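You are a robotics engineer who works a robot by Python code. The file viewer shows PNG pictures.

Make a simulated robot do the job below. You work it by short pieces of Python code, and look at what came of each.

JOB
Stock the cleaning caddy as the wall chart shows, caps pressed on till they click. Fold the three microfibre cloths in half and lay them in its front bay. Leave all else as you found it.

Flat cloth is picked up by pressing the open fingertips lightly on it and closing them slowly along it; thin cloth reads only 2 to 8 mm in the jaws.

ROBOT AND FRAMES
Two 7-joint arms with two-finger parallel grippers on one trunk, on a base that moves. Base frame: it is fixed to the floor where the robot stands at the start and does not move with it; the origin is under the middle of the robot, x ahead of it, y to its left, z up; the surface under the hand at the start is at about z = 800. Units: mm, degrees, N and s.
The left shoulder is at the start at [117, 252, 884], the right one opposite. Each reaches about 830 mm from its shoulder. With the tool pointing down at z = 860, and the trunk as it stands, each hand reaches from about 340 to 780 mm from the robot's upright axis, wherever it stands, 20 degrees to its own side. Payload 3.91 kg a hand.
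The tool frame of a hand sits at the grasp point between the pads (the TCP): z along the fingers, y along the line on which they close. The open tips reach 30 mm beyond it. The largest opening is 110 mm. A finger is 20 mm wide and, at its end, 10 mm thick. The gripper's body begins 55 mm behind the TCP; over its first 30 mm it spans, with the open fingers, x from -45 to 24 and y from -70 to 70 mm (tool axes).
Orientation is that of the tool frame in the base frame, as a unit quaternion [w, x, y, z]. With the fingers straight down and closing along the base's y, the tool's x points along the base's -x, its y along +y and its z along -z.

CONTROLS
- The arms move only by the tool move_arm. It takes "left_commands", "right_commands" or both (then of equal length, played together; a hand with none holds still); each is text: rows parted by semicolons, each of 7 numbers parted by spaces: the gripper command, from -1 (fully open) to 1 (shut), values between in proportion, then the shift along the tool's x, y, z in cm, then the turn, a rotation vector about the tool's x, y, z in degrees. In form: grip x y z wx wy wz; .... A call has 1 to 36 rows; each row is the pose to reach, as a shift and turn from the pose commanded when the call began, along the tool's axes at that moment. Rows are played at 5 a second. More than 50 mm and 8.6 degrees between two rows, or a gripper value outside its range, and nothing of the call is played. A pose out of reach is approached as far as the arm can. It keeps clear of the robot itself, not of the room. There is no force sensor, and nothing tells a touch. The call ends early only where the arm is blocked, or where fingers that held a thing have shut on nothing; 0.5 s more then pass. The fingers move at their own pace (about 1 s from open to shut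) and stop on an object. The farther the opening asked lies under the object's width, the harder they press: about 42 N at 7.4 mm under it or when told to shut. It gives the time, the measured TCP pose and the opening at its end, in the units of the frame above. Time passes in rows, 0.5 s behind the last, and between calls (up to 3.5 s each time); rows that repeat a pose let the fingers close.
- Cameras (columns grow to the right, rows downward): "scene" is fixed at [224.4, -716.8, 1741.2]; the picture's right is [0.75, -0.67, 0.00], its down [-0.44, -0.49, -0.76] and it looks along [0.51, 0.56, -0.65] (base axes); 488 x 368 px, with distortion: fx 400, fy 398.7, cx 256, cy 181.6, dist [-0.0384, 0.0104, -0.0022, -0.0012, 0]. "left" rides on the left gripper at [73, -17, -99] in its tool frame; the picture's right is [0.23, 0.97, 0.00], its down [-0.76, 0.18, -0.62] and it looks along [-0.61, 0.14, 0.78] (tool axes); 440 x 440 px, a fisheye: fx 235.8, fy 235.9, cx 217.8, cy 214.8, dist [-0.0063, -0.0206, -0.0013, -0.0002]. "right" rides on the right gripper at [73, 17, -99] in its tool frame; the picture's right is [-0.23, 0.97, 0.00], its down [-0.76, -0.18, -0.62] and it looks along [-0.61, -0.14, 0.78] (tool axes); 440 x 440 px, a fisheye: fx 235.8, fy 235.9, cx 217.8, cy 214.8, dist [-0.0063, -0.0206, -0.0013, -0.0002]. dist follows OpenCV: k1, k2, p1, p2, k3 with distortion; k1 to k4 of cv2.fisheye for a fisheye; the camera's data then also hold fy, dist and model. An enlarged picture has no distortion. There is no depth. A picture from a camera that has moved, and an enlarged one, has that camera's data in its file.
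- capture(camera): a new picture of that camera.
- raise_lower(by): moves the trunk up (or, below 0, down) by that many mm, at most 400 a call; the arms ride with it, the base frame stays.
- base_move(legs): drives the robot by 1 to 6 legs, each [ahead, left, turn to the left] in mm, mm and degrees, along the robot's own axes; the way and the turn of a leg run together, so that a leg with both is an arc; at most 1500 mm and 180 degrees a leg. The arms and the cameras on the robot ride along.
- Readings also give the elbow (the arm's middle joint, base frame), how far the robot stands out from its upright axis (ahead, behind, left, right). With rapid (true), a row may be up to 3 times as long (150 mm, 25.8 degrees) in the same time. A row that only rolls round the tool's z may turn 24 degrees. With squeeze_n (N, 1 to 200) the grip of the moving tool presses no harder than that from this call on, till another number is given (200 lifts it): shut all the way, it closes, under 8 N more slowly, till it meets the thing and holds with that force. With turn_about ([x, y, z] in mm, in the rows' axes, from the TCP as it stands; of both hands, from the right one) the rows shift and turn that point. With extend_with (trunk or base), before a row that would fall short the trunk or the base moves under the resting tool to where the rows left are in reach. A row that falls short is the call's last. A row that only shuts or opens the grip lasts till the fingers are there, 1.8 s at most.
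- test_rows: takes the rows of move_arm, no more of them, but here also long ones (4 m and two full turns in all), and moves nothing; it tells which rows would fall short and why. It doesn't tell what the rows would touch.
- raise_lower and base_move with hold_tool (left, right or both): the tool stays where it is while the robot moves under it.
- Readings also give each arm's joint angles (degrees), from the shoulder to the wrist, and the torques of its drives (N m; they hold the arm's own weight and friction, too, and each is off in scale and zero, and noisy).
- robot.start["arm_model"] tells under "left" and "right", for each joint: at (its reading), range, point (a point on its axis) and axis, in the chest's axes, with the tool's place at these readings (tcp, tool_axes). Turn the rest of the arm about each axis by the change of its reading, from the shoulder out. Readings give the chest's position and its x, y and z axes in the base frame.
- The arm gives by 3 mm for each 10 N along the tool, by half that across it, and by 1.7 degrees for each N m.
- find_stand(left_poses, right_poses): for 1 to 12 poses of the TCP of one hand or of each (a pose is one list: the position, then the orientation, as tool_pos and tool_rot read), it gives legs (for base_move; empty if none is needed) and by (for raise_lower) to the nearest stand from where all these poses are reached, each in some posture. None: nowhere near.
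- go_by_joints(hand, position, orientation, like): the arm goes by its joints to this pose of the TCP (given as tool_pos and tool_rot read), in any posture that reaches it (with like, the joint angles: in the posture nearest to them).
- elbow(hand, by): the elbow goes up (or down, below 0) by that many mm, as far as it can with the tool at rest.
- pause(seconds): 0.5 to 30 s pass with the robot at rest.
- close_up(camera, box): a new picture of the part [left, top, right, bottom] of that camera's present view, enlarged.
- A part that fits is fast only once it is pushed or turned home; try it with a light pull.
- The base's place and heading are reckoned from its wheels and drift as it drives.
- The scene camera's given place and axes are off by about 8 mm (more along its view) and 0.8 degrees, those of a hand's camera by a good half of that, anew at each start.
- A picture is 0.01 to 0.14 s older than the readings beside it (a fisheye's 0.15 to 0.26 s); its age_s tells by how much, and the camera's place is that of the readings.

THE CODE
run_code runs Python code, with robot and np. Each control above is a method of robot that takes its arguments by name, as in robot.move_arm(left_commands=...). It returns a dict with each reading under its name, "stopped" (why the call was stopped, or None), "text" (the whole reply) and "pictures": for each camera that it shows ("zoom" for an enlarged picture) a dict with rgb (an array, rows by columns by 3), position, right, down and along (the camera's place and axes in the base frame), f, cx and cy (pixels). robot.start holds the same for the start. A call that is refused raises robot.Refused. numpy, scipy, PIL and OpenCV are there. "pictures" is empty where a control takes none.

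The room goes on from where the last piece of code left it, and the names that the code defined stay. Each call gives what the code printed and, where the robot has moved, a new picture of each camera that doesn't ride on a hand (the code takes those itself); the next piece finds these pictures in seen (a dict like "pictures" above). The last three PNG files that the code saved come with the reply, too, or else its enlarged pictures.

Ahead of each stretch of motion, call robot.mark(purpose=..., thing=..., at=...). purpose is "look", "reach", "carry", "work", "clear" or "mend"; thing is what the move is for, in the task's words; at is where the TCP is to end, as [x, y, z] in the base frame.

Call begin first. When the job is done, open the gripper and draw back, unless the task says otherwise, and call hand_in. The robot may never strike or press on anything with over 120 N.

Request:
begin()

```text
The code runs in /workdir/runs/start0.
time_s: 0.0
left_tool_pos: [444.1, 371.0, 1068.9]
left_tool_rot: [0.002, -0.003, 1.0, -0.002]
left_grip_width: 110.0
left_joint angles: [36.2, 139.9, 30.7, 85.2, 140.9, -107.3, 21.0]
left_joint torques: [9.18, 10.6, 5.85, -5.44, 0.08, 0.03, -0.06]
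left_elbow: [168.9, 454.9, 1144.1]
right_tool_pos: [467.3, -74.2, 1028.7]
right_tool_rot: [-0.002, -0.002, 1.0, 0.002]
right_grip_width: 110.0
right_joint angles: [166.5, 18.9, -76.4, 83.7, -56.9, 115.2, -103.6]
right_joint torques: [14.02, 0.54, 9.5, -3.05, 0.06, -0.12, 0.05]
right_elbow: [380.1, -332.0, 1072.9]
trunk travel left (down, up): [-148.0, 366.0]
robot x, y, heading: [-1.6, -0.9, -0.0]
stands out: [510.0, 320.0, 530.0, 410.0]
chest position: [101.7, 0.1, 897.0]
chest axes: [[0.7421, 0.0, -0.6703], [0.0, 1.0, 0.0], [0.6703, 0.0, 0.7421]]
at 0 s; pictures: scene
```

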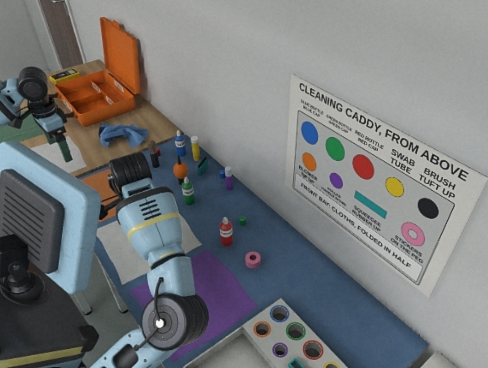

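```python
from PIL import Image
import cv2, json
def sv(name, rgb, s=1):
    im=Image.fromarray(rgb)
    if s!=1: im=im.resize((int(im.width*s),int(im.height*s)),Image.LANCZOS)
    im.save(name)
print(robot.start.keys())
print(robot.start['arm_model'])
r=robot.close_up(camera='scene',box=[280,70,488,300])
print(r['text'])
z=r['pictures']['zoom']; print(z['rgb'].shape, {k:v for k,v in z.items() if k!='rgb'})
sv('chart.png',z['rgb'])
for c in ['left','right']:
    r=robot.capture(camera=c)
    p=r['pictures'][c]; print({k:v for k,v in p.items() if k!='rgb'})
    sv(c+'.png',p['rgb'],2)
```

```text
dict_keys(['stopped', 'text', 'time_s', 'left_tool_pos', 'left_tool_rot', 'left_grip_width', 'left_joint angles', 'left_joint torques', 'left_elbow', 'right_tool_pos', 'right_tool_rot', 'right_grip_width', 'right_joint angles', 'right_joint torques', 'right_elbow', 'trunk travel left (down, up)', 'robot x, y, heading', 'stands out', 'chest position', 'chest axes', 'pictures', 'arm_model'])
{'left': {'at': [36.22, 139.87, 30.75, 85.25, 140.86, -107.32, 20.99], 'range': [[-66.0, 170.0], [-23.0, 147.0], [-147.0, 147.0], [2.0, 144.0], [-164.0, 164.0], [-115.0, 115.0], [-172.0, 172.0]], 'point': [[20.0, 182.0, 0.0], [20.0, 252.0, 0.0], [-25.1, 316.3, 61.6], [-115.4, 454.7, 228.5], [-85.0, 441.9, 325.8], [11.0, 371.7, 497.6], [48.0, 371.5, 456.9]], 'axis': [[0.0, -1.0, 0.0], [0.8068, 0.0, 0.5909], [0.4518, -0.6445, -0.6169], [0.7397, 0.6572, -0.1448], [-0.4595, 0.3362, -0.8221], [-0.2635, -0.9355, -0.2353], [-0.6729, 0.0035, 0.7398]], 'slides': [False, False, False, False, False, False, False], 'tcp': [138.9, 371.1, 357.0], 'tool_axes': [[-0.7398, -0.0053, -0.6728], [-0.0016, 1.0, -0.0061], [0.6729, -0.0035, -0.7398]]}, 'right': {'at': [166.47, 18.88, -76.39, 83.74, -56.86, 115.21, -103.64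], 'range': [[-66.0, 170.0], [-23.0, 147.0], [-147.0, 147.0], [2.0, 144.0], [-164.0, 164.0], [-115.0, 115.0], [-172.0, 172.0]], 'point': [[20.0, -182.0, 0.0], [20.0, -252.0, 0.0], [42.1, -284.3, 91.8], [89.0, -332.1, 317.0], [83.3, -258.3, 388.4], [56.1, -74.7, 484.2], [92.9, -74.6, 443.3]], 'axis': [[0.0, -1.0, 0.0], [0.9722, 0.0, -0.234], [0.2214, -0.3235, 0.92], [-0.9628, -0.2227, 0.1534], [-0.1302, 0.8789, 0.4589], [-0.7247, 0.2315, -0.649], [0.6676, 0.003, -0.7445]], 'slides': [False, False, False, False, False, False, False], 'tcp': [183.0, -74.2, 342.8], 'tool_axes': [[-0.7445, -0.0043, -0.6676], [-0.0052, 1.0, -0.0006], [0.6676, 0.003, -0.7445]]}}
1.59 times; it has an f, cx and cy of its own
(372, 488, 3) {'position': array([ 224.4, -716.8, 1741.2]), 'right': array([ 0.7452, -0.6668,  0.    ]), 'down': array([-0.4355, -0.4867, -0.7573]), 'along': array([ 0.505 ,  0.5644, -0.653 ]), 'f': 635.0, 'cx': 72.0, 'cy': 179.7, 'age_s': 0.023}
{'position': array([ 370.6,  354.5, 1168.4]), 'right': array([-0.2316,  0.9728, -0.0053]), 'down': array([0.7586, 0.1839, 0.6251]), 'along': array([ 0.609 ,  0.1408, -0.7806]), 'f': 235.8, 'cx': 217.8, 'cy': 214.8, 'fy': 235.9, 'dist': array([-0.0063, -0.0206, -0.0013, -0.0002]), 'model': 'fisheye', 'age_s': 0.16}
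{'position': array([ 395. ,  -57.4, 1128. ]), 'right': array([0.2239, 0.9746, 0.0012]), 'down': array([ 0.7643, -0.1765,  0.6203]), 'along': array([ 0.6048, -0.1379, -0.7844]), 'f': 235.8, 'cx': 217.8, 'cy': 214.8, 'fy': 235.9, 'dist': array([-0.0063, -0.0206, -0.0013, -0.0002]), 'model': 'fisheye', 'age_s': 0.232}
at 0 s; pictures: chart.png, left.png, right.png
```

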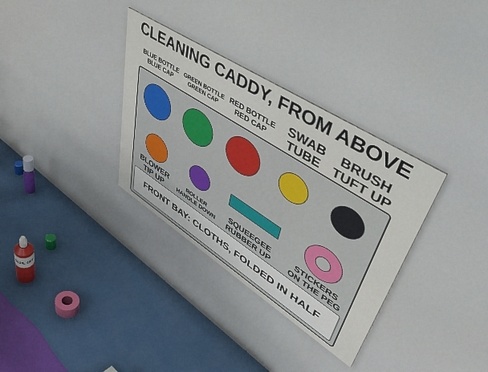

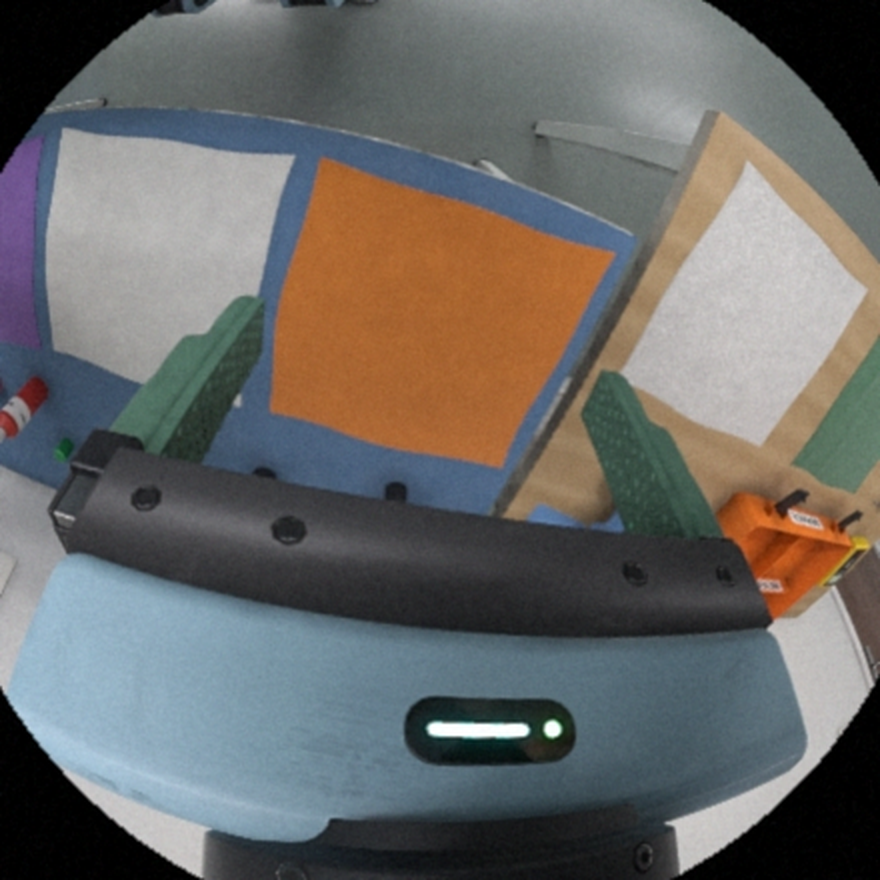

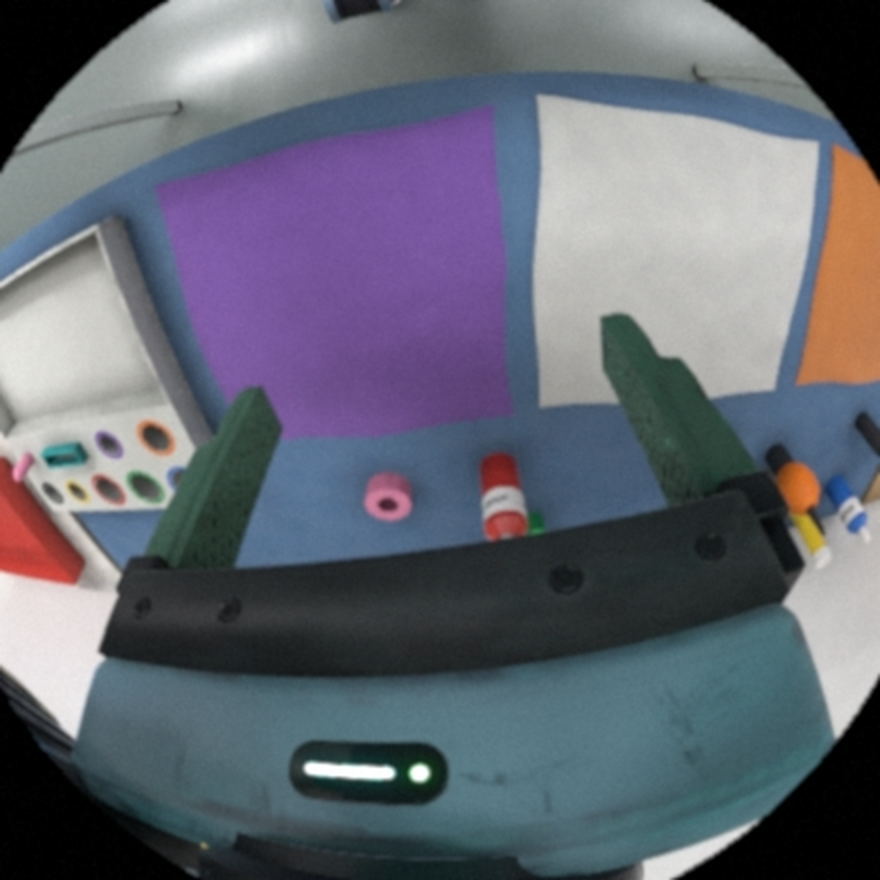

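```python
def zoom(cam,box,name=None,s=2):
    r=robot.close_up(camera=cam,box=box)
    z=r['pictures']['zoom']
    if name: sv(name,z['rgb'],s)
    return z
zA=zoom('scene',[140,120,240,215],'a.png')
zB=zoom('scene',[200,195,290,280],'b.png')
zC=zoom('scene',[230,280,370,368],'c.png')
for z in (zA,zB,zC): print(z['rgb'].shape,z['f'],z['cx'],z['cy'],z['along'])
```

```text
(372, 488, 3) 1558.5 501.8 241.0 [ 0.505   0.5644 -0.653 ]
(372, 488, 3) 1737.1 291.8 -58.5 [ 0.505   0.5644 -0.653 ]
(372, 488, 3) 1376.0 89.7 -311.0 [ 0.505   0.5644 -0.653 ]
at 0 s; pictures: a.png, b.png, c.png
```

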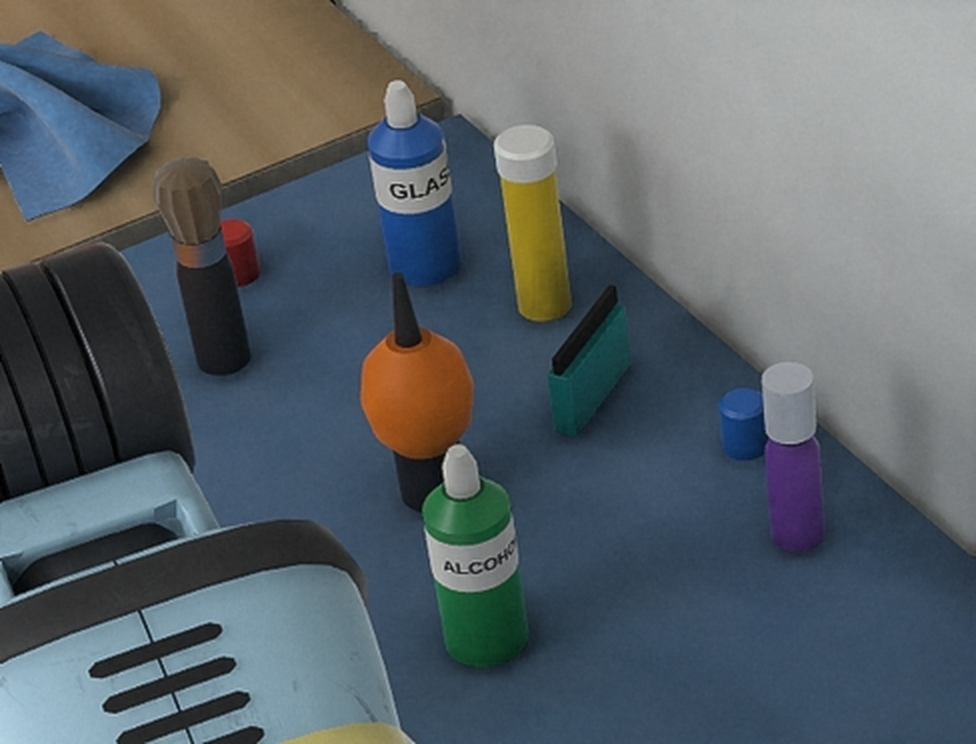

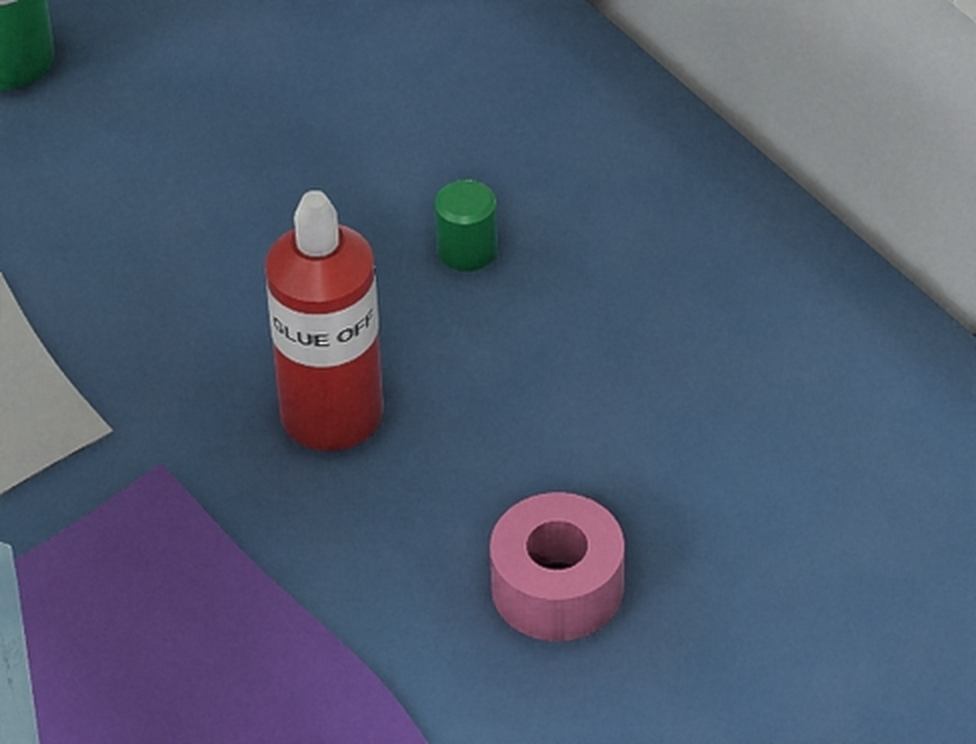

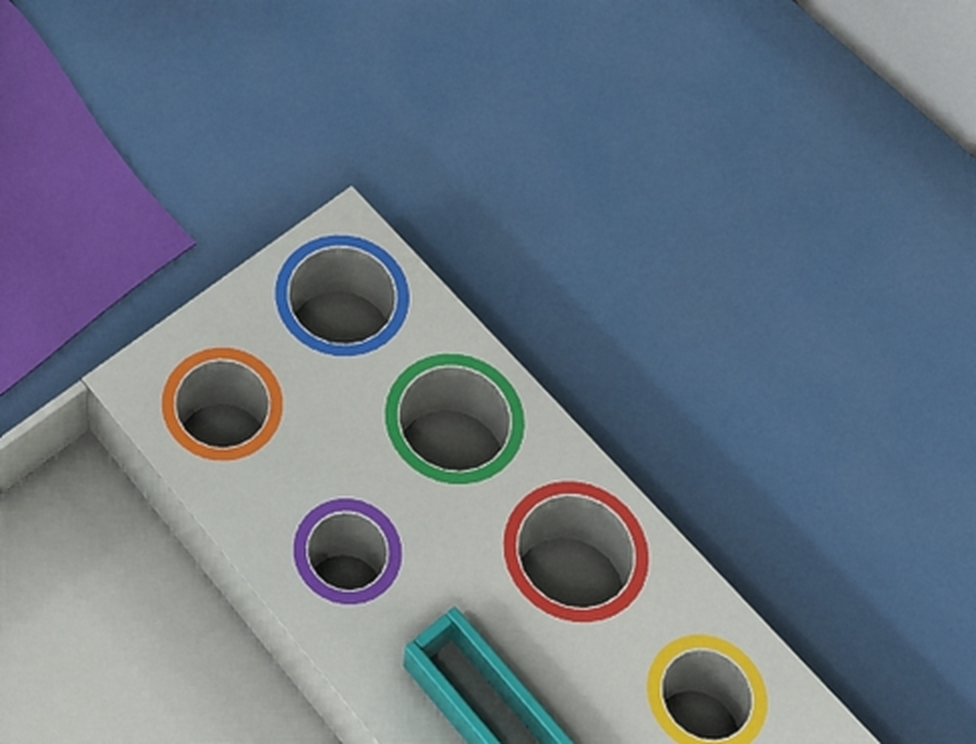

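```python
zD=zoom('scene',[285,90,400,205],'a.png')
zE=zoom('right',[0,90,130,290],'b.png')
zF=zoom('scene',[130,260,330,368],'c.png')
for z in (zD,zE,zF): print({k:v for k,v in z.items() if k!='rgb'})
```

```text
{'position': array([ 224.4, -716.8, 1741.2]), 'right': array([ 0.7452, -0.6668,  0.    ]), 'down': array([-0.4355, -0.4867, -0.7573]), 'along': array([ 0.505 ,  0.5644, -0.653 ]), 'f': 1284.1, 'cx': -35.6, 'cy': 296.2, 'age_s': 0.023}
{'position': array([ 395. ,  -57.4, 1128. ]), 'right': array([0.2239, 0.9746, 0.0012]), 'down': array([ 0.7643, -0.1765,  0.6203]), 'along': array([ 0.6048, -0.1379, -0.7844]), 'f': 289.5, 'cx': 530.5, 'cy': 290.6, 'age_s': 0.232}
{'position': array([ 224.4, -716.8, 1741.2]), 'right': array([ 0.7452, -0.6668,  0.    ]), 'down': array([-0.4355, -0.4867, -0.7573]), 'along': array([ 0.505 ,  0.5644, -0.653 ]), 'f': 964.2, 'cx': 307.1, 'cy': -109.7, 'age_s': 0.023}
at 0 s; pictures: a.png, b.png, c.png
```

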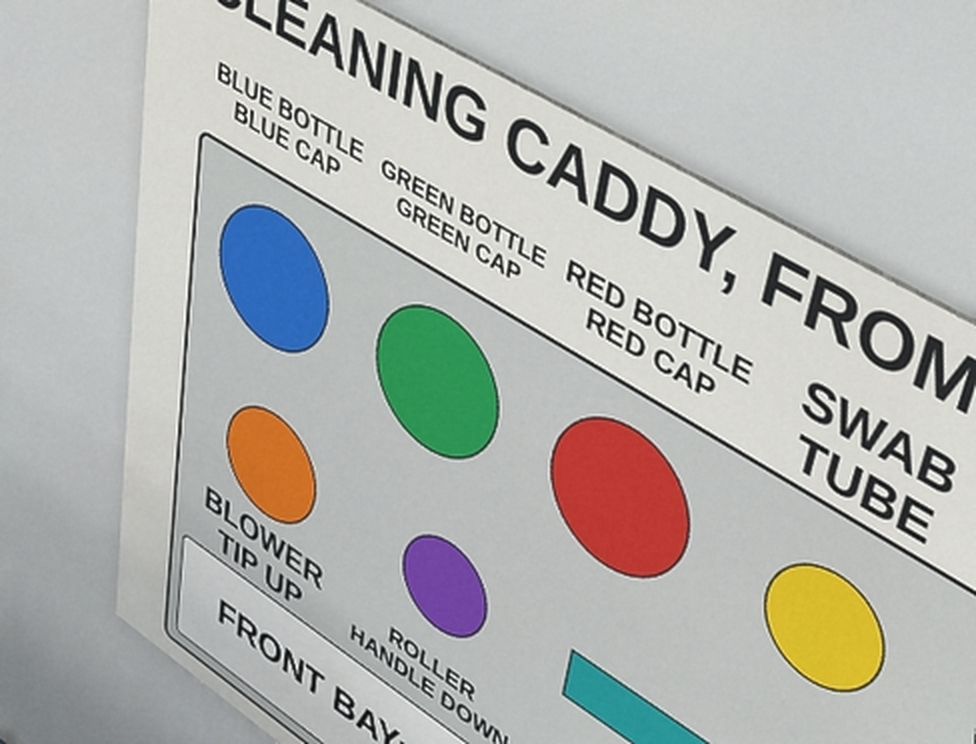

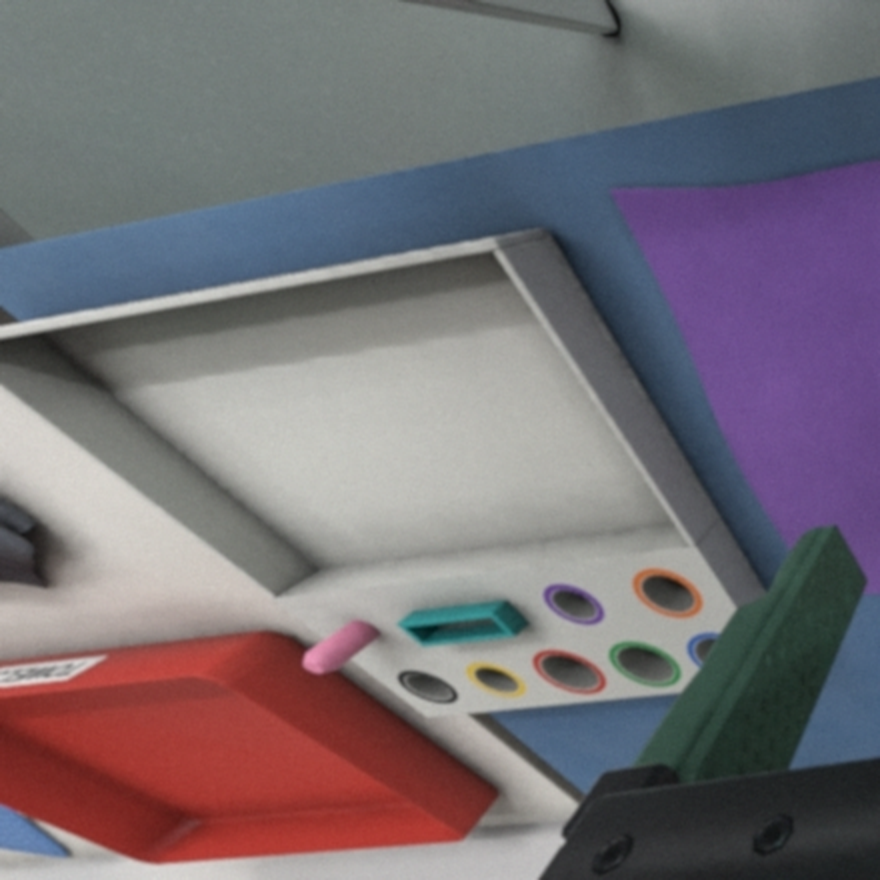

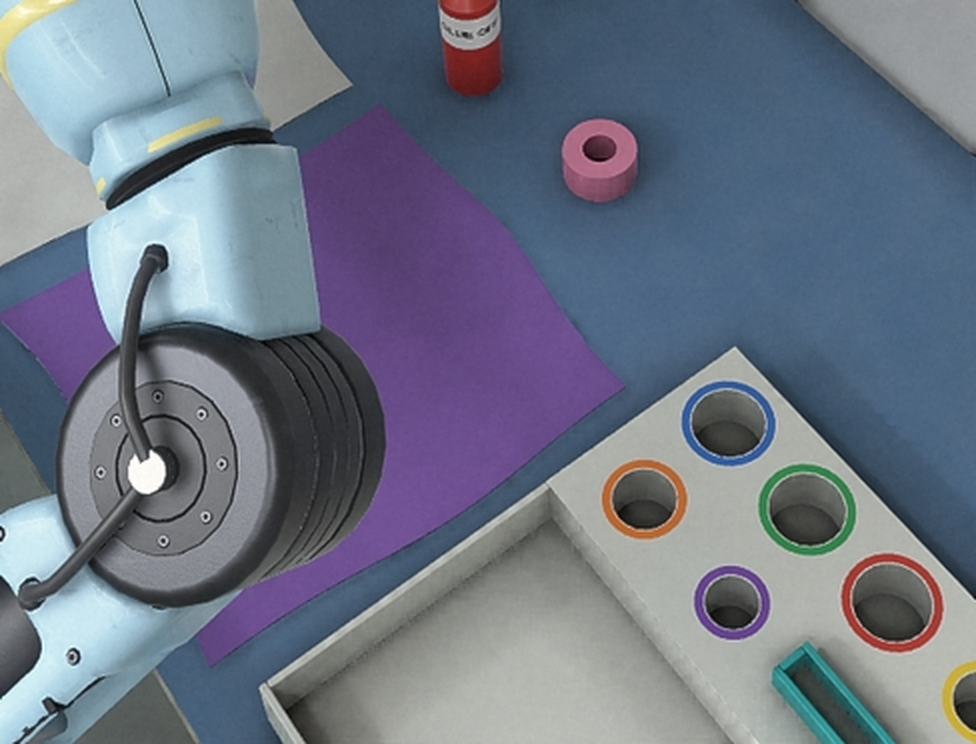

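```python
from scipy.spatial.transform import Rotation as Rot
from scipy.optimize import least_squares
np.set_printoptions(precision=1,suppress=True,linewidth=160)
def camR(p):
    R=np.array([p['right'],p['down'],p['along']],float).T
    u,s,vt=np.linalg.svd(R); return u@vt
def ray(p,u,v,s=1):
    # s: display scale of the picture in which u,v were read
    u=(u+0.5)/s-0.5; v=(v+0.5)/s-0.5
    K=np.array([[p['f'],0,p['cx']],[0,p.get('fy',p['f']),p['cy']],[0,0,1.]])
    pt=np.array([[[u,v]]],float)
    if p.get('model')=='fisheye':
        x=(u-K[0,2])/K[0,0]; y=(v-K[1,2])/K[1,1]; td=np.hypot(x,y); k=p['dist']; t=td
        for i in range(30):
            t=td/(1+k[0]*t**2+k[1]*t**4+k[2]*t**6+k[3]*t**8)
        d=np.array([np.sin(t)*x/max(td,1e-9),np.sin(t)*y/max(td,1e-9),np.cos(t)])
    elif 'dist' in p:
        n=cv2.undistortPoints(pt,K,np.array(p['dist'],float))[0,0]; d=np.array([n[0],n[1],1])
    else:
        d=np.array([(u-K[0,2])/K[0,0],(v-K[1,2])/K[1,1],1])
    d=camR(p)@d
    return np.array(p['position'],float), d/np.linalg.norm(d)
def hit(p,u,v,z,s=1):
    o,d=ray(p,u,v,s); return o+d*(z-o[2])/d[2]
def proj(p,P,s=1):
    P=np.atleast_2d(np.array(P,float))
    c=(P-np.array(p['position']))@camR(p)
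    fy=p.get('fy',p['f'])
    if p.get('model')=='fisheye':
        r=np.hypot(c[:,0],c[:,1]); t=np.arctan2(r,c[:,2]); k=p['dist']
        td=t*(1+k[0]*t**2+k[1]*t**4+k[2]*t**6+k[3]*t**8)
        x=td*c[:,0]/np.maximum(r,1e-9); y=td*c[:,1]/np.maximum(r,1e-9)
    else:
        x=c[:,0]/c[:,2]; y=c[:,1]/c[:,2]
        if 'dist' in p:
            k1,k2,p1,p2,k3=p['dist']; r2=x*x+y*y; q=1+k1*r2+k2*r2**2+k3*r2**3
            x,y=x*q+2*p1*x*y+p2*(r2+2*x*x), y*q+p1*(r2+2*y*y)+2*p2*x*y
    uv=np.stack([x*p['f']+p['cx'],y*fy+p['cy']],1)
    return (uv+0.5)*s-0.5
def tri(obs):
    A=np.zeros((3,3));b=np.zeros(3)
    for o,d in obs:
        M=np.eye(3)-np.outer(d,d);A+=M;b+=M@o
    P=np.linalg.solve(A,b)
    return P,[round(float(np.linalg.norm(np.cross(P-o,d))),1) for o,d in obs]
L0=robot.capture(camera='left')['pictures']['left']
R0=robot.capture(camera='right')['pictures']['right']
S0=robot.capture(camera='scene')['pictures']['scene']
print({k:v for k,v in S0.items() if k!='rgb'})
print('purple far-left corner',tri([ray(zB,161,465,2),ray(R0,512,414,2),ray(L0,42,347,2)]))
print('white far-right corner',tri([ray(zB,112,431,2),ray(R0,540,408,2),ray(L0,52,348,2)]))
print('purple near-left',tri([ray(zF,0,320,2),ray(R0,494,106,2),ray(L0,43,138,2)]))
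print('purple near-right',tri([ray(zF,210,666,2),ray(R0,157,186,2)]))
print('white near left',tri([ray(R0,820,142,2),ray(L0,295,155,2)]))
print('white near right',tri([ray(R0,537,95,2),ray(L0,62,128,2)]))
print('orange near right',tri([ray(R0,835,145,2),ray(L0,322,157,2)]))
print('orange far right',tri([ray(R0,796,385,2),ray(L0,270,411,2)]))
print('orange hole',tri([ray(zC,222,404,2),ray(zE,668,593,2)]))
print('purple hole',tri([ray(zC,348,551,2),ray(zE,574,604,2)]))
print('green hole',tri([ray(zC,455,418,2),ray(zE,645,664,2)]))
print('red hole',tri([ray(zC,576,551,2),ray(zE,570,671,2)]))
print('yellow hole',tri([ray(zC,707,693,2),ray(zE,497,679,2)]))
print('caddy corner',tri([ray(zF,260,686,2),ray(zE,497,238,2)]))
print('roll top',tri([ray(zB,557,545,2),ray(R0,388,503,2)]))
for n,(u,v) in dict(blueB=(424,265),yellow=(543,303),brush=(221,355),redcap=(241,270),blower=(424,494),greenB=(486,638),sq1=(568,428),sq2=(620,360),bluecap=(744,443),roller=(797,532)).items():
    print(n,hit(zA,u,v,800,2))
for n,(u,v) in dict(redB=(332,410),greencap=(467,246),roll=(558,590)).items():
    print(n,hit(zB,u,v,800,2))
```

```text
{'position': array([ 224.4, -716.8, 1741.2]), 'right': array([ 0.7, -0.7,  0. ]), 'down': array([-0.4, -0.5, -0.8]), 'along': array([ 0.5,  0.6, -0.7]), 'f': 400.0, 'cx': 256.0, 'cy': 181.6, 'fy': 398.7, 'dist': array([-0.,  0., -0., -0.,  0.]), 'model': 'radial', 'age_s': 0.023}
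purple far-left corner (array([635.3, -44.4, 810.9]), [3.6, 3.0, 2.7])
white far-right corner (array([631.4, -21.7, 813.9]), [4.3, 2.4, 2.8])
purple near-left (array([391.9, -20.4, 803.9]), [9.4, 3.3, 6.6])
purple near-right (array([ 368.5, -265.5,  801. ]), [4.4, 4.4])
white near left (array([420.1, 256.6, 810.2]), [0.1, 0.1])
white near right (array([391.3,   9.9, 807.7]), [0.2, 0.2])
orange near right (array([419.5, 277.8, 810.6]), [0.3, 0.3])
orange far right (array([666.6, 253.8, 808.5]), [0.0, 0.0])
orange hole (array([ 567.5, -356.9,  839.5]), [1.6, 1.6])
purple hole (array([ 563.2, -423.9,  838.5]), [1.1, 1.1])
green hole (array([ 623.4, -415.2,  839.2]), [0.3, 0.3])
red hole (array([ 619.3, -475.1,  837.7]), [0.2, 0.2])
yellow hole (array([ 615.6, -535. ,  837. ]), [0.6, 0.6])
caddy corner (array([ 374.6, -305.5,  836. ]), [3.4, 3.4])
roll top (array([ 699.3, -172.5,  830.5]), [0.6, 0.6])
blueB [846.5 416.1 800. ]
yellow [872.8 350.4 800. ]
brush [732.1 420.7 800. ]
redcap [775.6 473.8 800. ]
blower [747.8 268.7 800. ]
greenB [714. 170. 800.]
sq1 [825.1 263.2 800. ]
sq2 [874.1 288.4 800. ]
bluecap [880.2 199.1 800. ]
roller [859.2 133.7 800. ]
redB [696.2 -56.1 800. ]
greencap [782.9 -27.6 800. ]
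roll [ 703.5 -168.2  800. ]
at 0 s; pictures: none, as the robot has not moved
```

```python
zG=zoom('left',[50,0,230,70],'a.png')
zH=zoom('right',[110,0,260,70],'b.png')
zI=zoom('scene',[0,130,240,368],'c.png')
print('leg R',hit(R0,178,107,0,2),hit(L0,103,101,0,2),'leg L',hit(R0,697,73,0,2),hit(L0,480,162,0,2), hit(L0,540,128,0,2))
print('base',hit(R0,360,18,100,2),hit(L0,180,12,100,2),hit(L0,320,3,100,2))
for uv in [(0,253),(100,190),(300,112),(500,73),(700,85),(840,130)]: print('edge R',hit(R0,*uv,805,2))
for uv in [(100,108),(300,120),(500,175),(635,238),(500,512)]: print('edge L',hit(L0,*uv,805,2))
for uv in [(460,115),(700,315),(970,555)]: print('wall',hit(zA,*uv,805,2))
for uv in [(800,0),(970,150)]: print('wall',hit(zC,*uv,805,2))
q=[0,0,1,0]
for P in ([880,199,815],[846,416,900],[776,474,815],[611,-595,900]):
    for h in ('left','right'):
        try:
            r=robot.find_stand(**{h+'_poses':[P+q]}); print(h,P,r['text'])
        except Exception as e: print(e)
```

```text
leg R [ 141.8 -645.1    0. ] [ 373.2 -590.2    0. ] leg L [327.7 611.3   0. ] [465.2 477.8   0. ] [338.2 592.    0. ]
base [ 127.7 -151.1  100. ] [ 144.4 -311.   100. ] [140.8  42.6 100. ]
edge R [ 334.3 -478.8  805. ]
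edge R [ 349.8 -318.1  805. ]
edge R [ 365.7 -141.5  805. ]
edge R [372.2 -10.2 805. ]
edge R [385.4 134.9 805. ]
edge R [404.1 293.8 805. ]
edge L [378.  58. 805.]
edge L [392.3 254.3 805. ]
edge L [405.9 409.9 805. ]
edge L [419.9 531.6 805. ]
edge L [755.7 520.9 805. ]
wall [932.2 509.  805. ]
wall [921.1 285.5 805. ]
wall [903.8  65.4 805. ]
wall [ 877.1 -371.2  805. ]
wall [ 870.1 -460.9  805. ]
left [880, 199, 815] legs: [[225.0, 0.0, 0.0], [0.0, 0.0, -15.0]]
by: 100.0
right [880, 199, 815] legs: [[225.0, 225.0, 0.0], [0.0, 0.0, 30.0]]
by: 200.0
left [846, 416, 900] legs: [[225.0, 75.0, 0.0], [0.0, 0.0, -15.0]]
by: 100.0
right [846, 416, 900] legs: [[150.0, 225.0, 0.0], [0.0, 0.0, 60.0]]
by: 100.0
left [776, 474, 815] legs: [[150.0, 75.0, 0.0], [0.0, 0.0, -15.0]]
by: 0.0
right [776, 474, 815] legs: [[75.0, 225.0, 0.0], [0.0, 0.0, 60.0]]
by: 0.0
left [611, -595, 900] legs: [[75.0, -225.0, 0.0], [0.0, 0.0, -60.0]]
by: 0.0
right [611, -595, 900] legs: [[150.0, -75.0, 0.0]]
by: 0.0
at 0 s; pictures: scene, a.png, b.png, c.png
```

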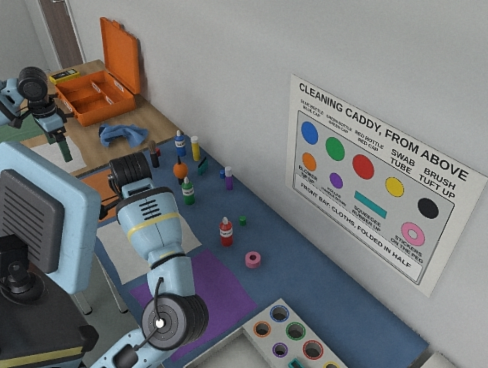

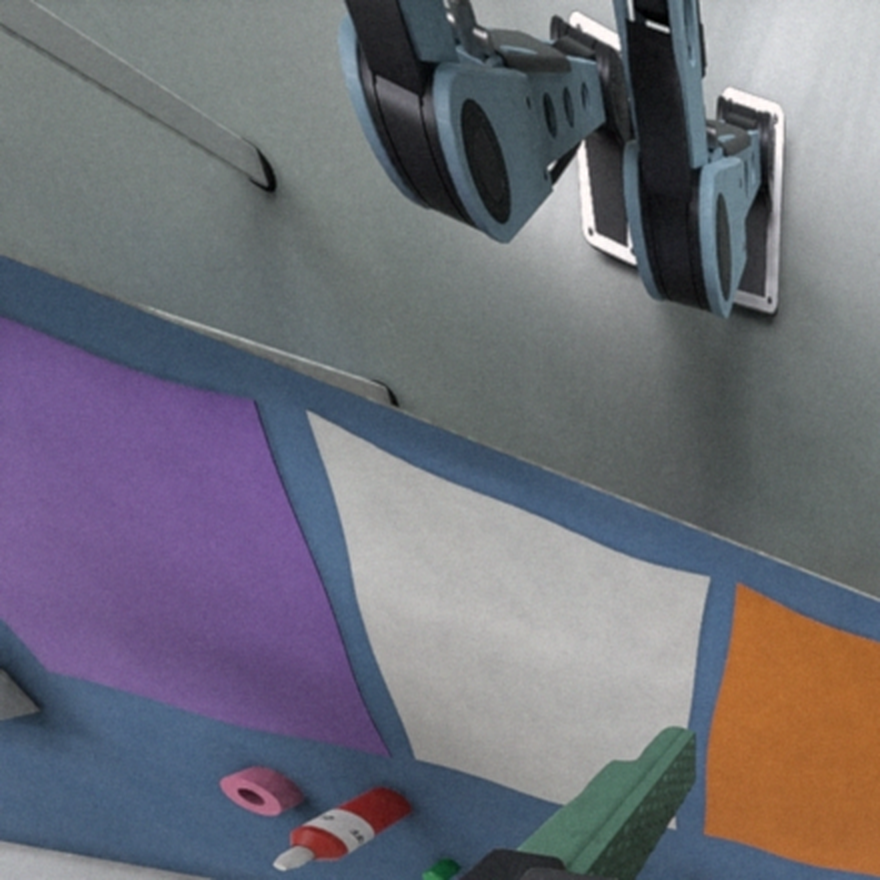

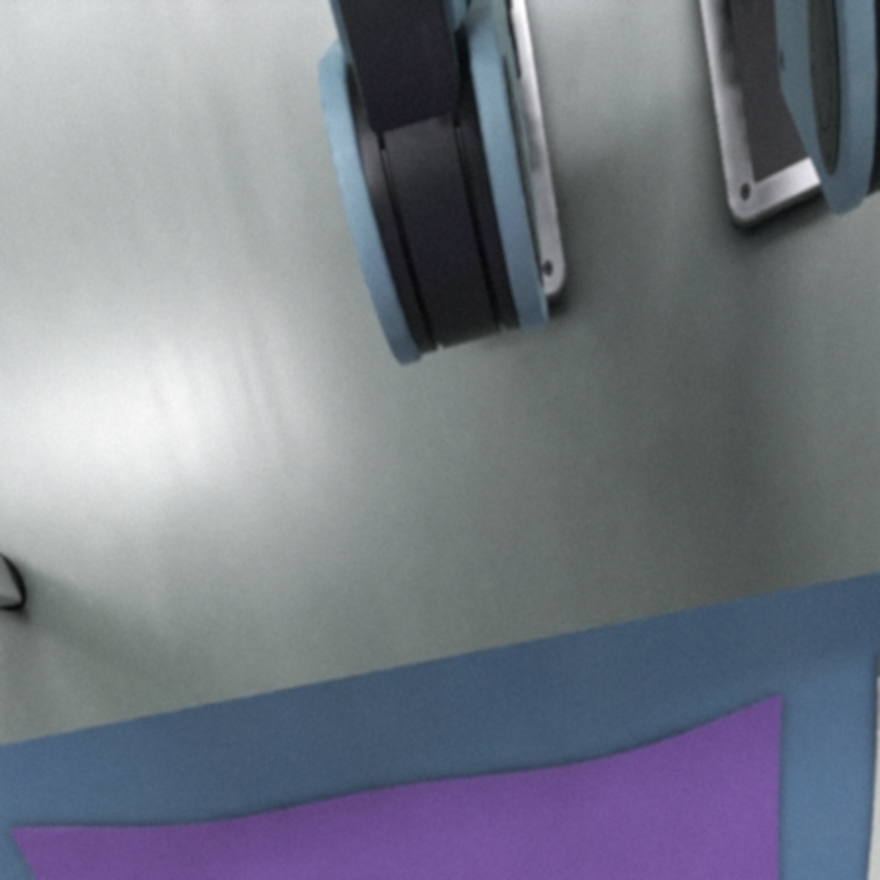

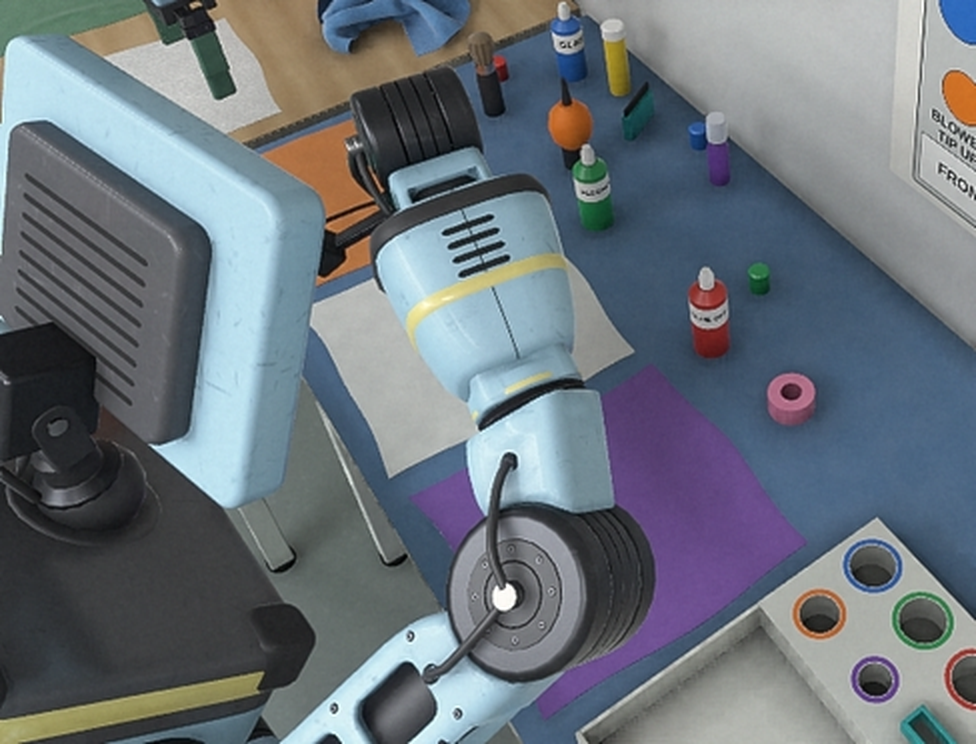

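```python
zJ=zoom('right',[0,20,140,150],'a.png')
zK=zoom('left',[230,20,440,230],'b.png')
zL=zoom('left',[0,0,130,130],'c.png')
print('knee',tri([ray(zG,505,240,2),ray(zH,540,325,2)]), tri([ray(zG,505,240,2),ray(zH,405,360,2)]))
print('foot',hit(zG,775,313,0,2),hit(zG,585,245,0,2),hit(zH,560,295,0,2),hit(zH,735,222,0,2))
print('legs',hit(zG,268,185,0,2),hit(zG,395,402,0,2),hit(zH,15,590,0,2),hit(zI,285,562,0,2),hit(zI,395,558,0,2))
```

```text
knee (array([211.4, -79.1, 407.3]), [2.8, 2.8]) (array([ 168.8, -178.6,  236.7]), [10.4, 10.4])
foot [101.2 144.8   0. ] [ 104.6 -178.7    0. ] [ 91.5 -70.4   0. ] [87.9 80.6  0. ]
legs [ 163.  -669.3    0. ] [ 384.5 -579.3    0. ] [ 145.  -645.9    0. ] [314.9 605.9   0. ] [447.6 496.5   0. ]
at 0 s; pictures: a.png, b.png, c.png
```

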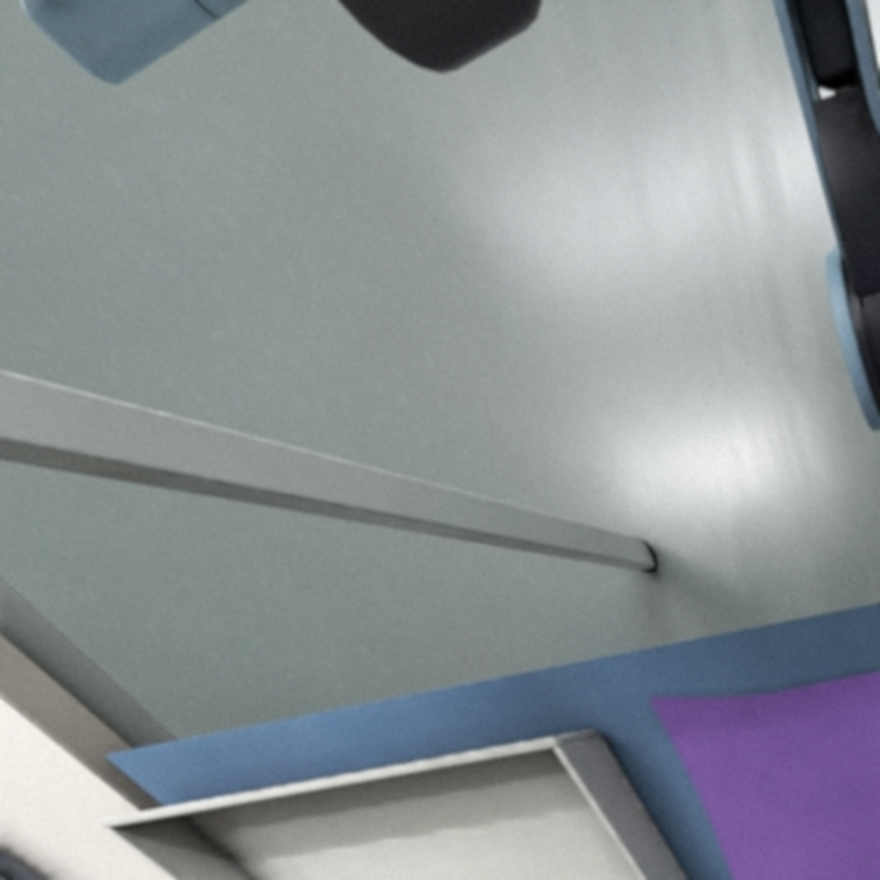

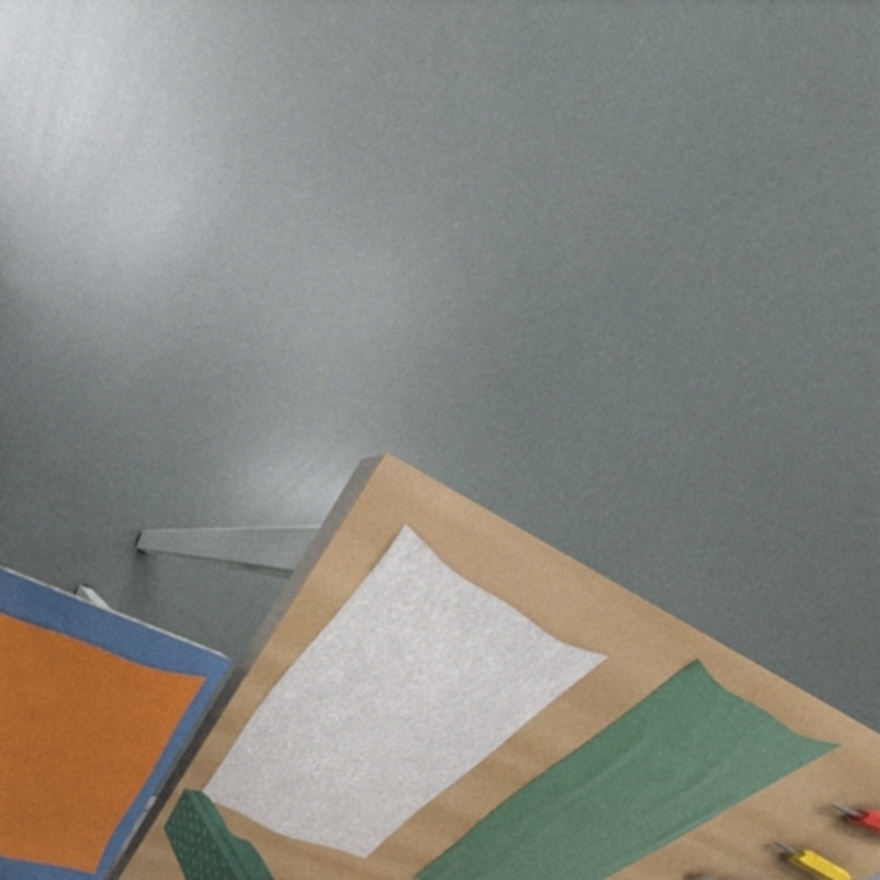

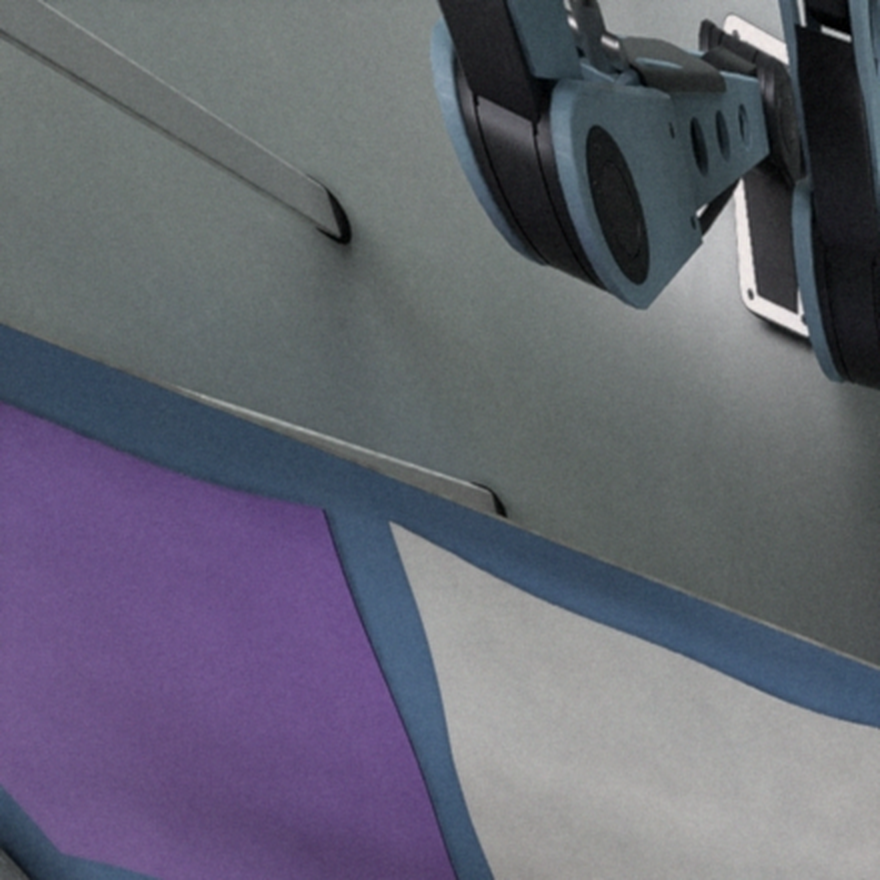

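```python
def q2R(q): return Rot.from_quat([q[1],q[2],q[3],q[0]]).as_matrix()
def R2q(R):
    q=Rot.from_matrix(R).as_quat(); return [float(q[3]),float(q[0]),float(q[1]),float(q[2])]
st=robot.start
def pose(r,h): return np.array(r[h+'_tool_pos'],float), q2R(r[h+'_tool_rot'])
def mark(rgb,p,pts,s=2,col=(255,0,0),rad=3):
    im=np.array(Image.fromarray(rgb).resize((int(rgb.shape[1]*s),int(rgb.shape[0]*s)),Image.LANCZOS)) if s!=1 else rgb.copy()
    for uv in proj(p,pts,s):
        if np.all(np.isfinite(uv)) and np.abs(uv).max()<1e4: cv2.circle(im,(int(round(uv[0])),int(round(uv[1]))),rad,col,1,cv2.LINE_AA)
    return im
ims=[]
FZ={}
for h,boxes in (('left',[[70,135,170,235],[270,170,370,270]]),('right',[[65,185,165,285],[280,145,380,245]])):
    P,R=pose(st,h)
    row=[]
    for b,sg in zip(boxes,(-1,1)):
        z=zoom(h,b); FZ[h,sg]=z
        pts=[P+R@np.array([x,sg*y,zz]) for x in(-10,10) for y,zz in ((55,30),(65,30),(55,0),(55,-30))]
        row.append(mark(z['rgb'],z,pts,2))
    Image.fromarray(np.hstack(row)).save(h+'.png')
    p=L0 if h=='left' else R0
    print(h,R.T@(p['position']-P)); print(np.round(R.T@camR(p),4).tolist())
```

```text
left [ 73.2 -16.5 -99.7]
[[0.2257, -0.7622, -0.6067], [0.9742, 0.1769, 0.1403], [0.0004, -0.6227, 0.7824]]
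right [ 72.6  17.5 -98.9]
[[-0.2278, -0.7611, -0.6073], [0.9737, -0.177, -0.1435], [0.0017, -0.624, 0.7814]]
at 0 s; pictures: left.png, right.png
```

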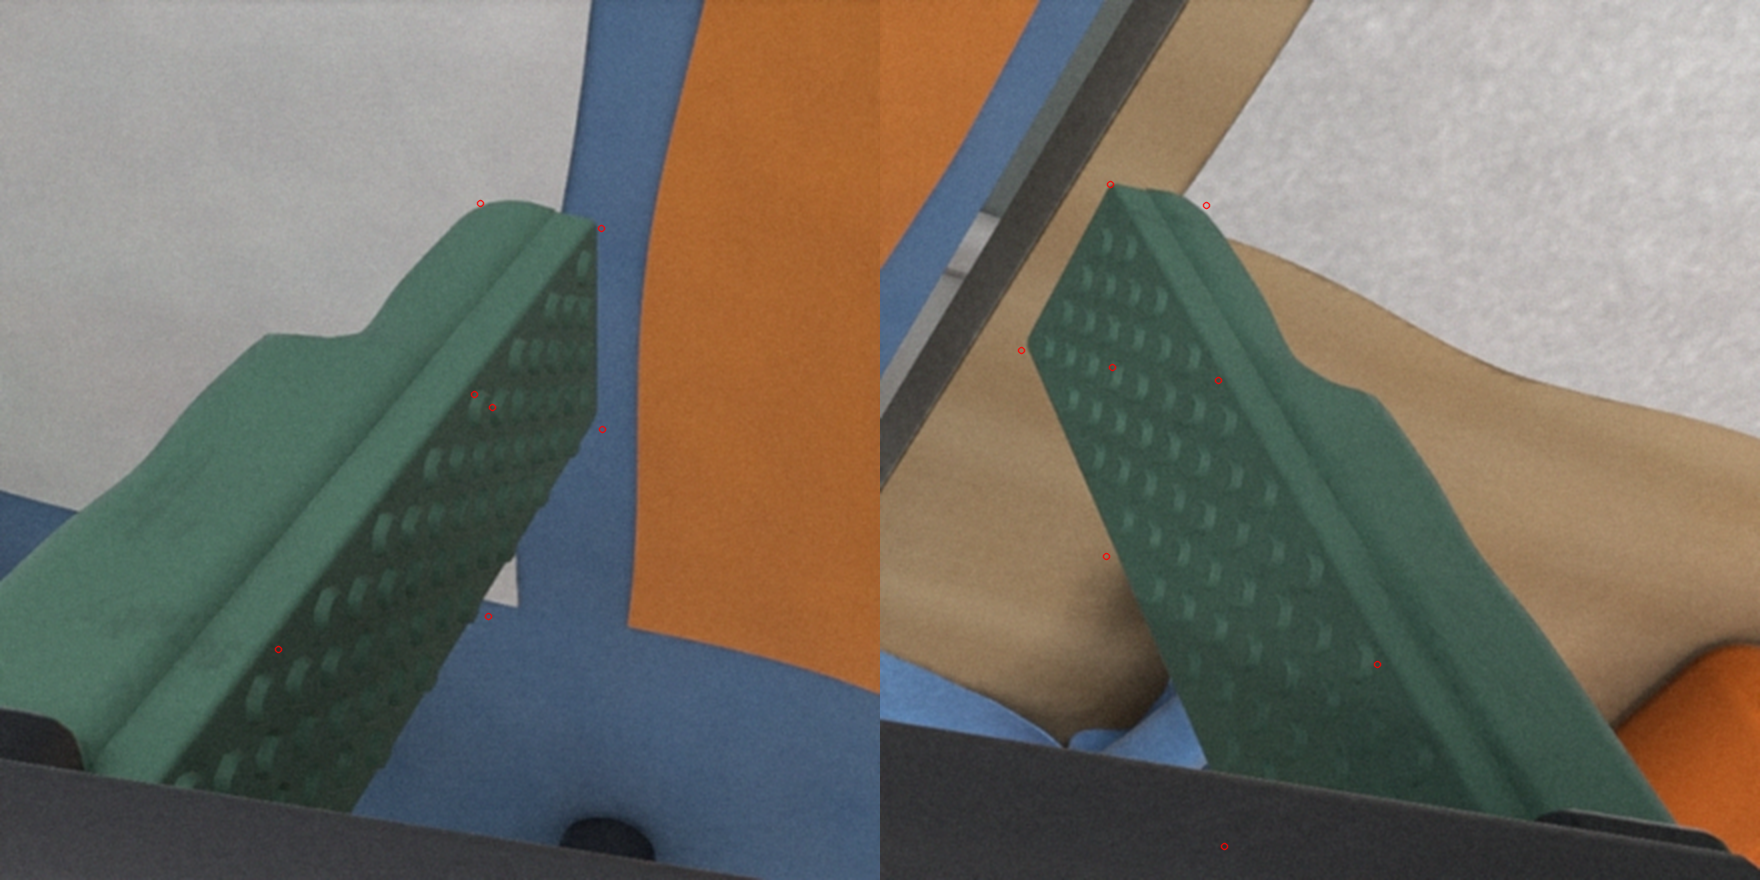

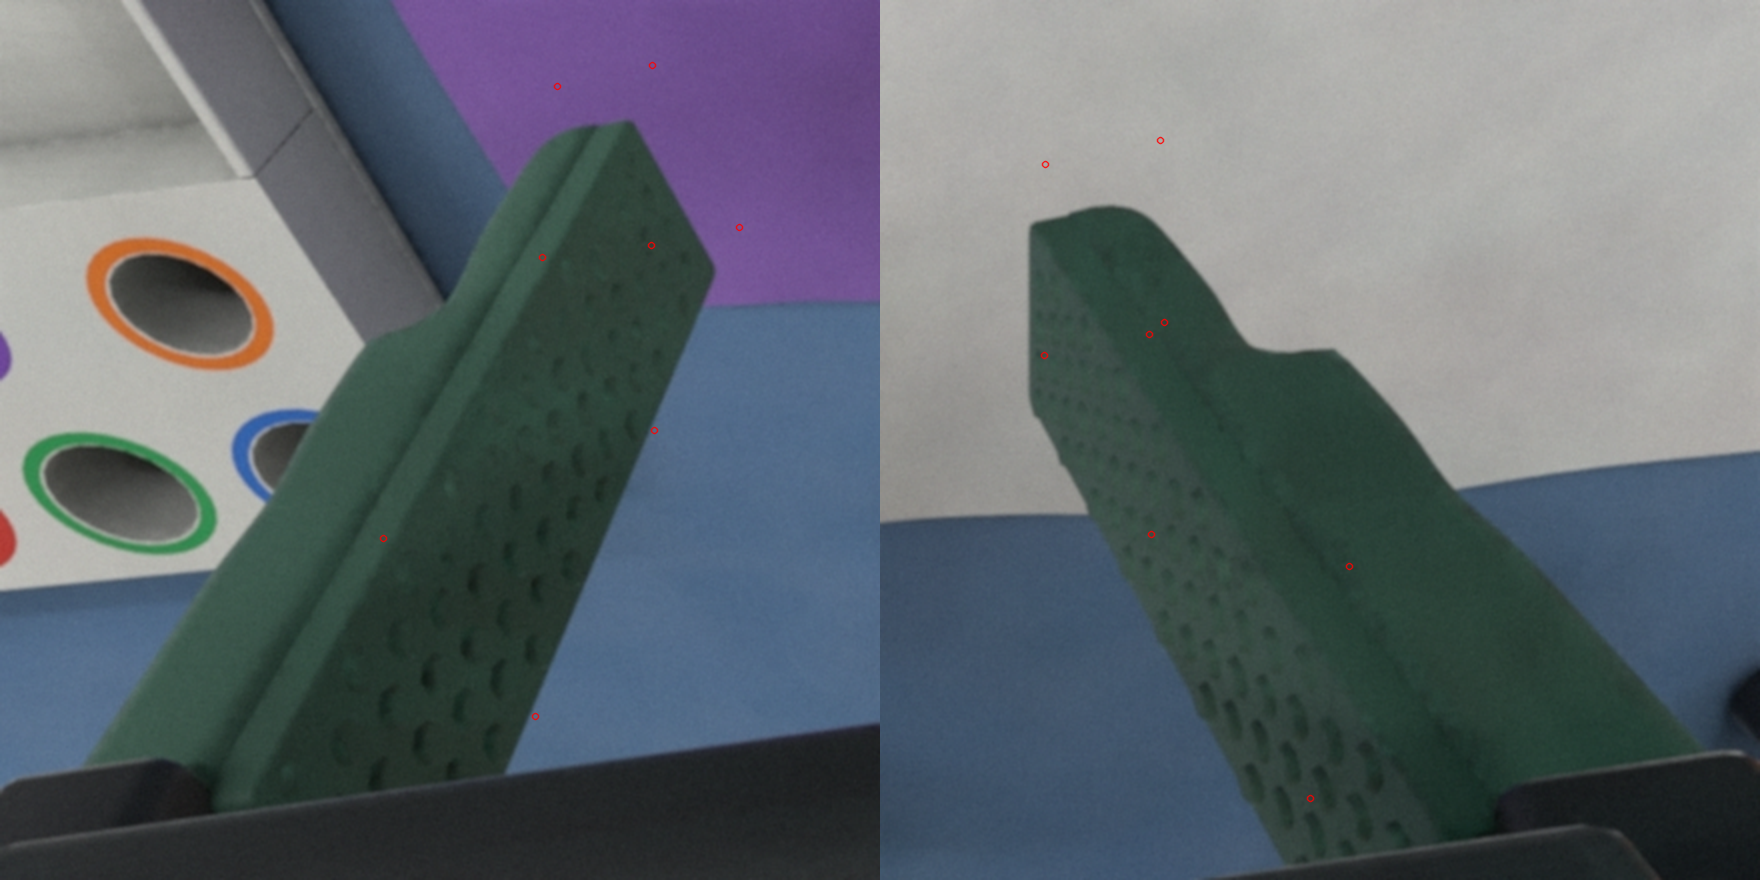

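```python
# hand-camera model in the tool frame
NOM={}
for h,sg in (('left',1),('right',-1)):
    p=L0 if h=='left' else R0; P,R=pose(st,h)
    NOM[h]=(R.T@(p['position']-P), R.T@camR(p))
FOBS={'left':[(-1,1,597,227),(-1,-1,597,413),(1,1,231,185),(1,-1,148,343)],
      'right':[(-1,1,632,121),(-1,-1,715,271),(1,1,151,226),(1,-1,151,405)]}
def toolcam(p,h,d):
    t,Rm=NOM[h]; Rm=Rot.from_rotvec(np.radians(d[3:])).as_matrix()@Rm
    q=dict(p); q['position']=t+d[:3]; q['right'],q['down'],q['along']=Rm.T
    return q
def fres(x):
    out=[]
    for i,h in enumerate(('left','right')):
        d=x[6*i:6*i+6]
        for sg,sx,u,v in FOBS[h]:
            out+=list((proj(toolcam(FZ[h,sg],h,d),[sx*x[12],sg*55,30],2)[0]-[u,v])/2.0)
        out+=list(d[:3]/3)+list(d[3:]/0.3)
    return out
s=least_squares(fres,np.r_[np.zeros(12),9.5]); print(np.round(s.x,2).tolist()); print(np.round(s.fun,1))
MNT={'left':s.x[:6].copy(),'right':s.x[6:12].copy()}
zM=zoom('scene',[145,124,226,185],'a.png',3)
zN=zoom('scene',[170,152,251,213],'b.png',3)
zO=zoom('scene',[200,210,281,271],'c.png',3)
```

```text
[-1.0, 0.34, 0.66, 0.11, -0.02, -0.1, 2.54, 2.3, 3.98, 0.08, 0.18, -0.22, 9.37]
[-0.3 -0.8  0.5  1.   0.2  0.4 -0.3 -0.5 -0.3  0.1  0.2  0.4 -0.1 -0.3 -0.1  0.2  0.2  0.   0.1  0.6 -0.1 -0.9  0.8  0.8  1.3  0.3  0.6 -0.7]
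at 0 s; pictures: a.png, b.png, c.png
```

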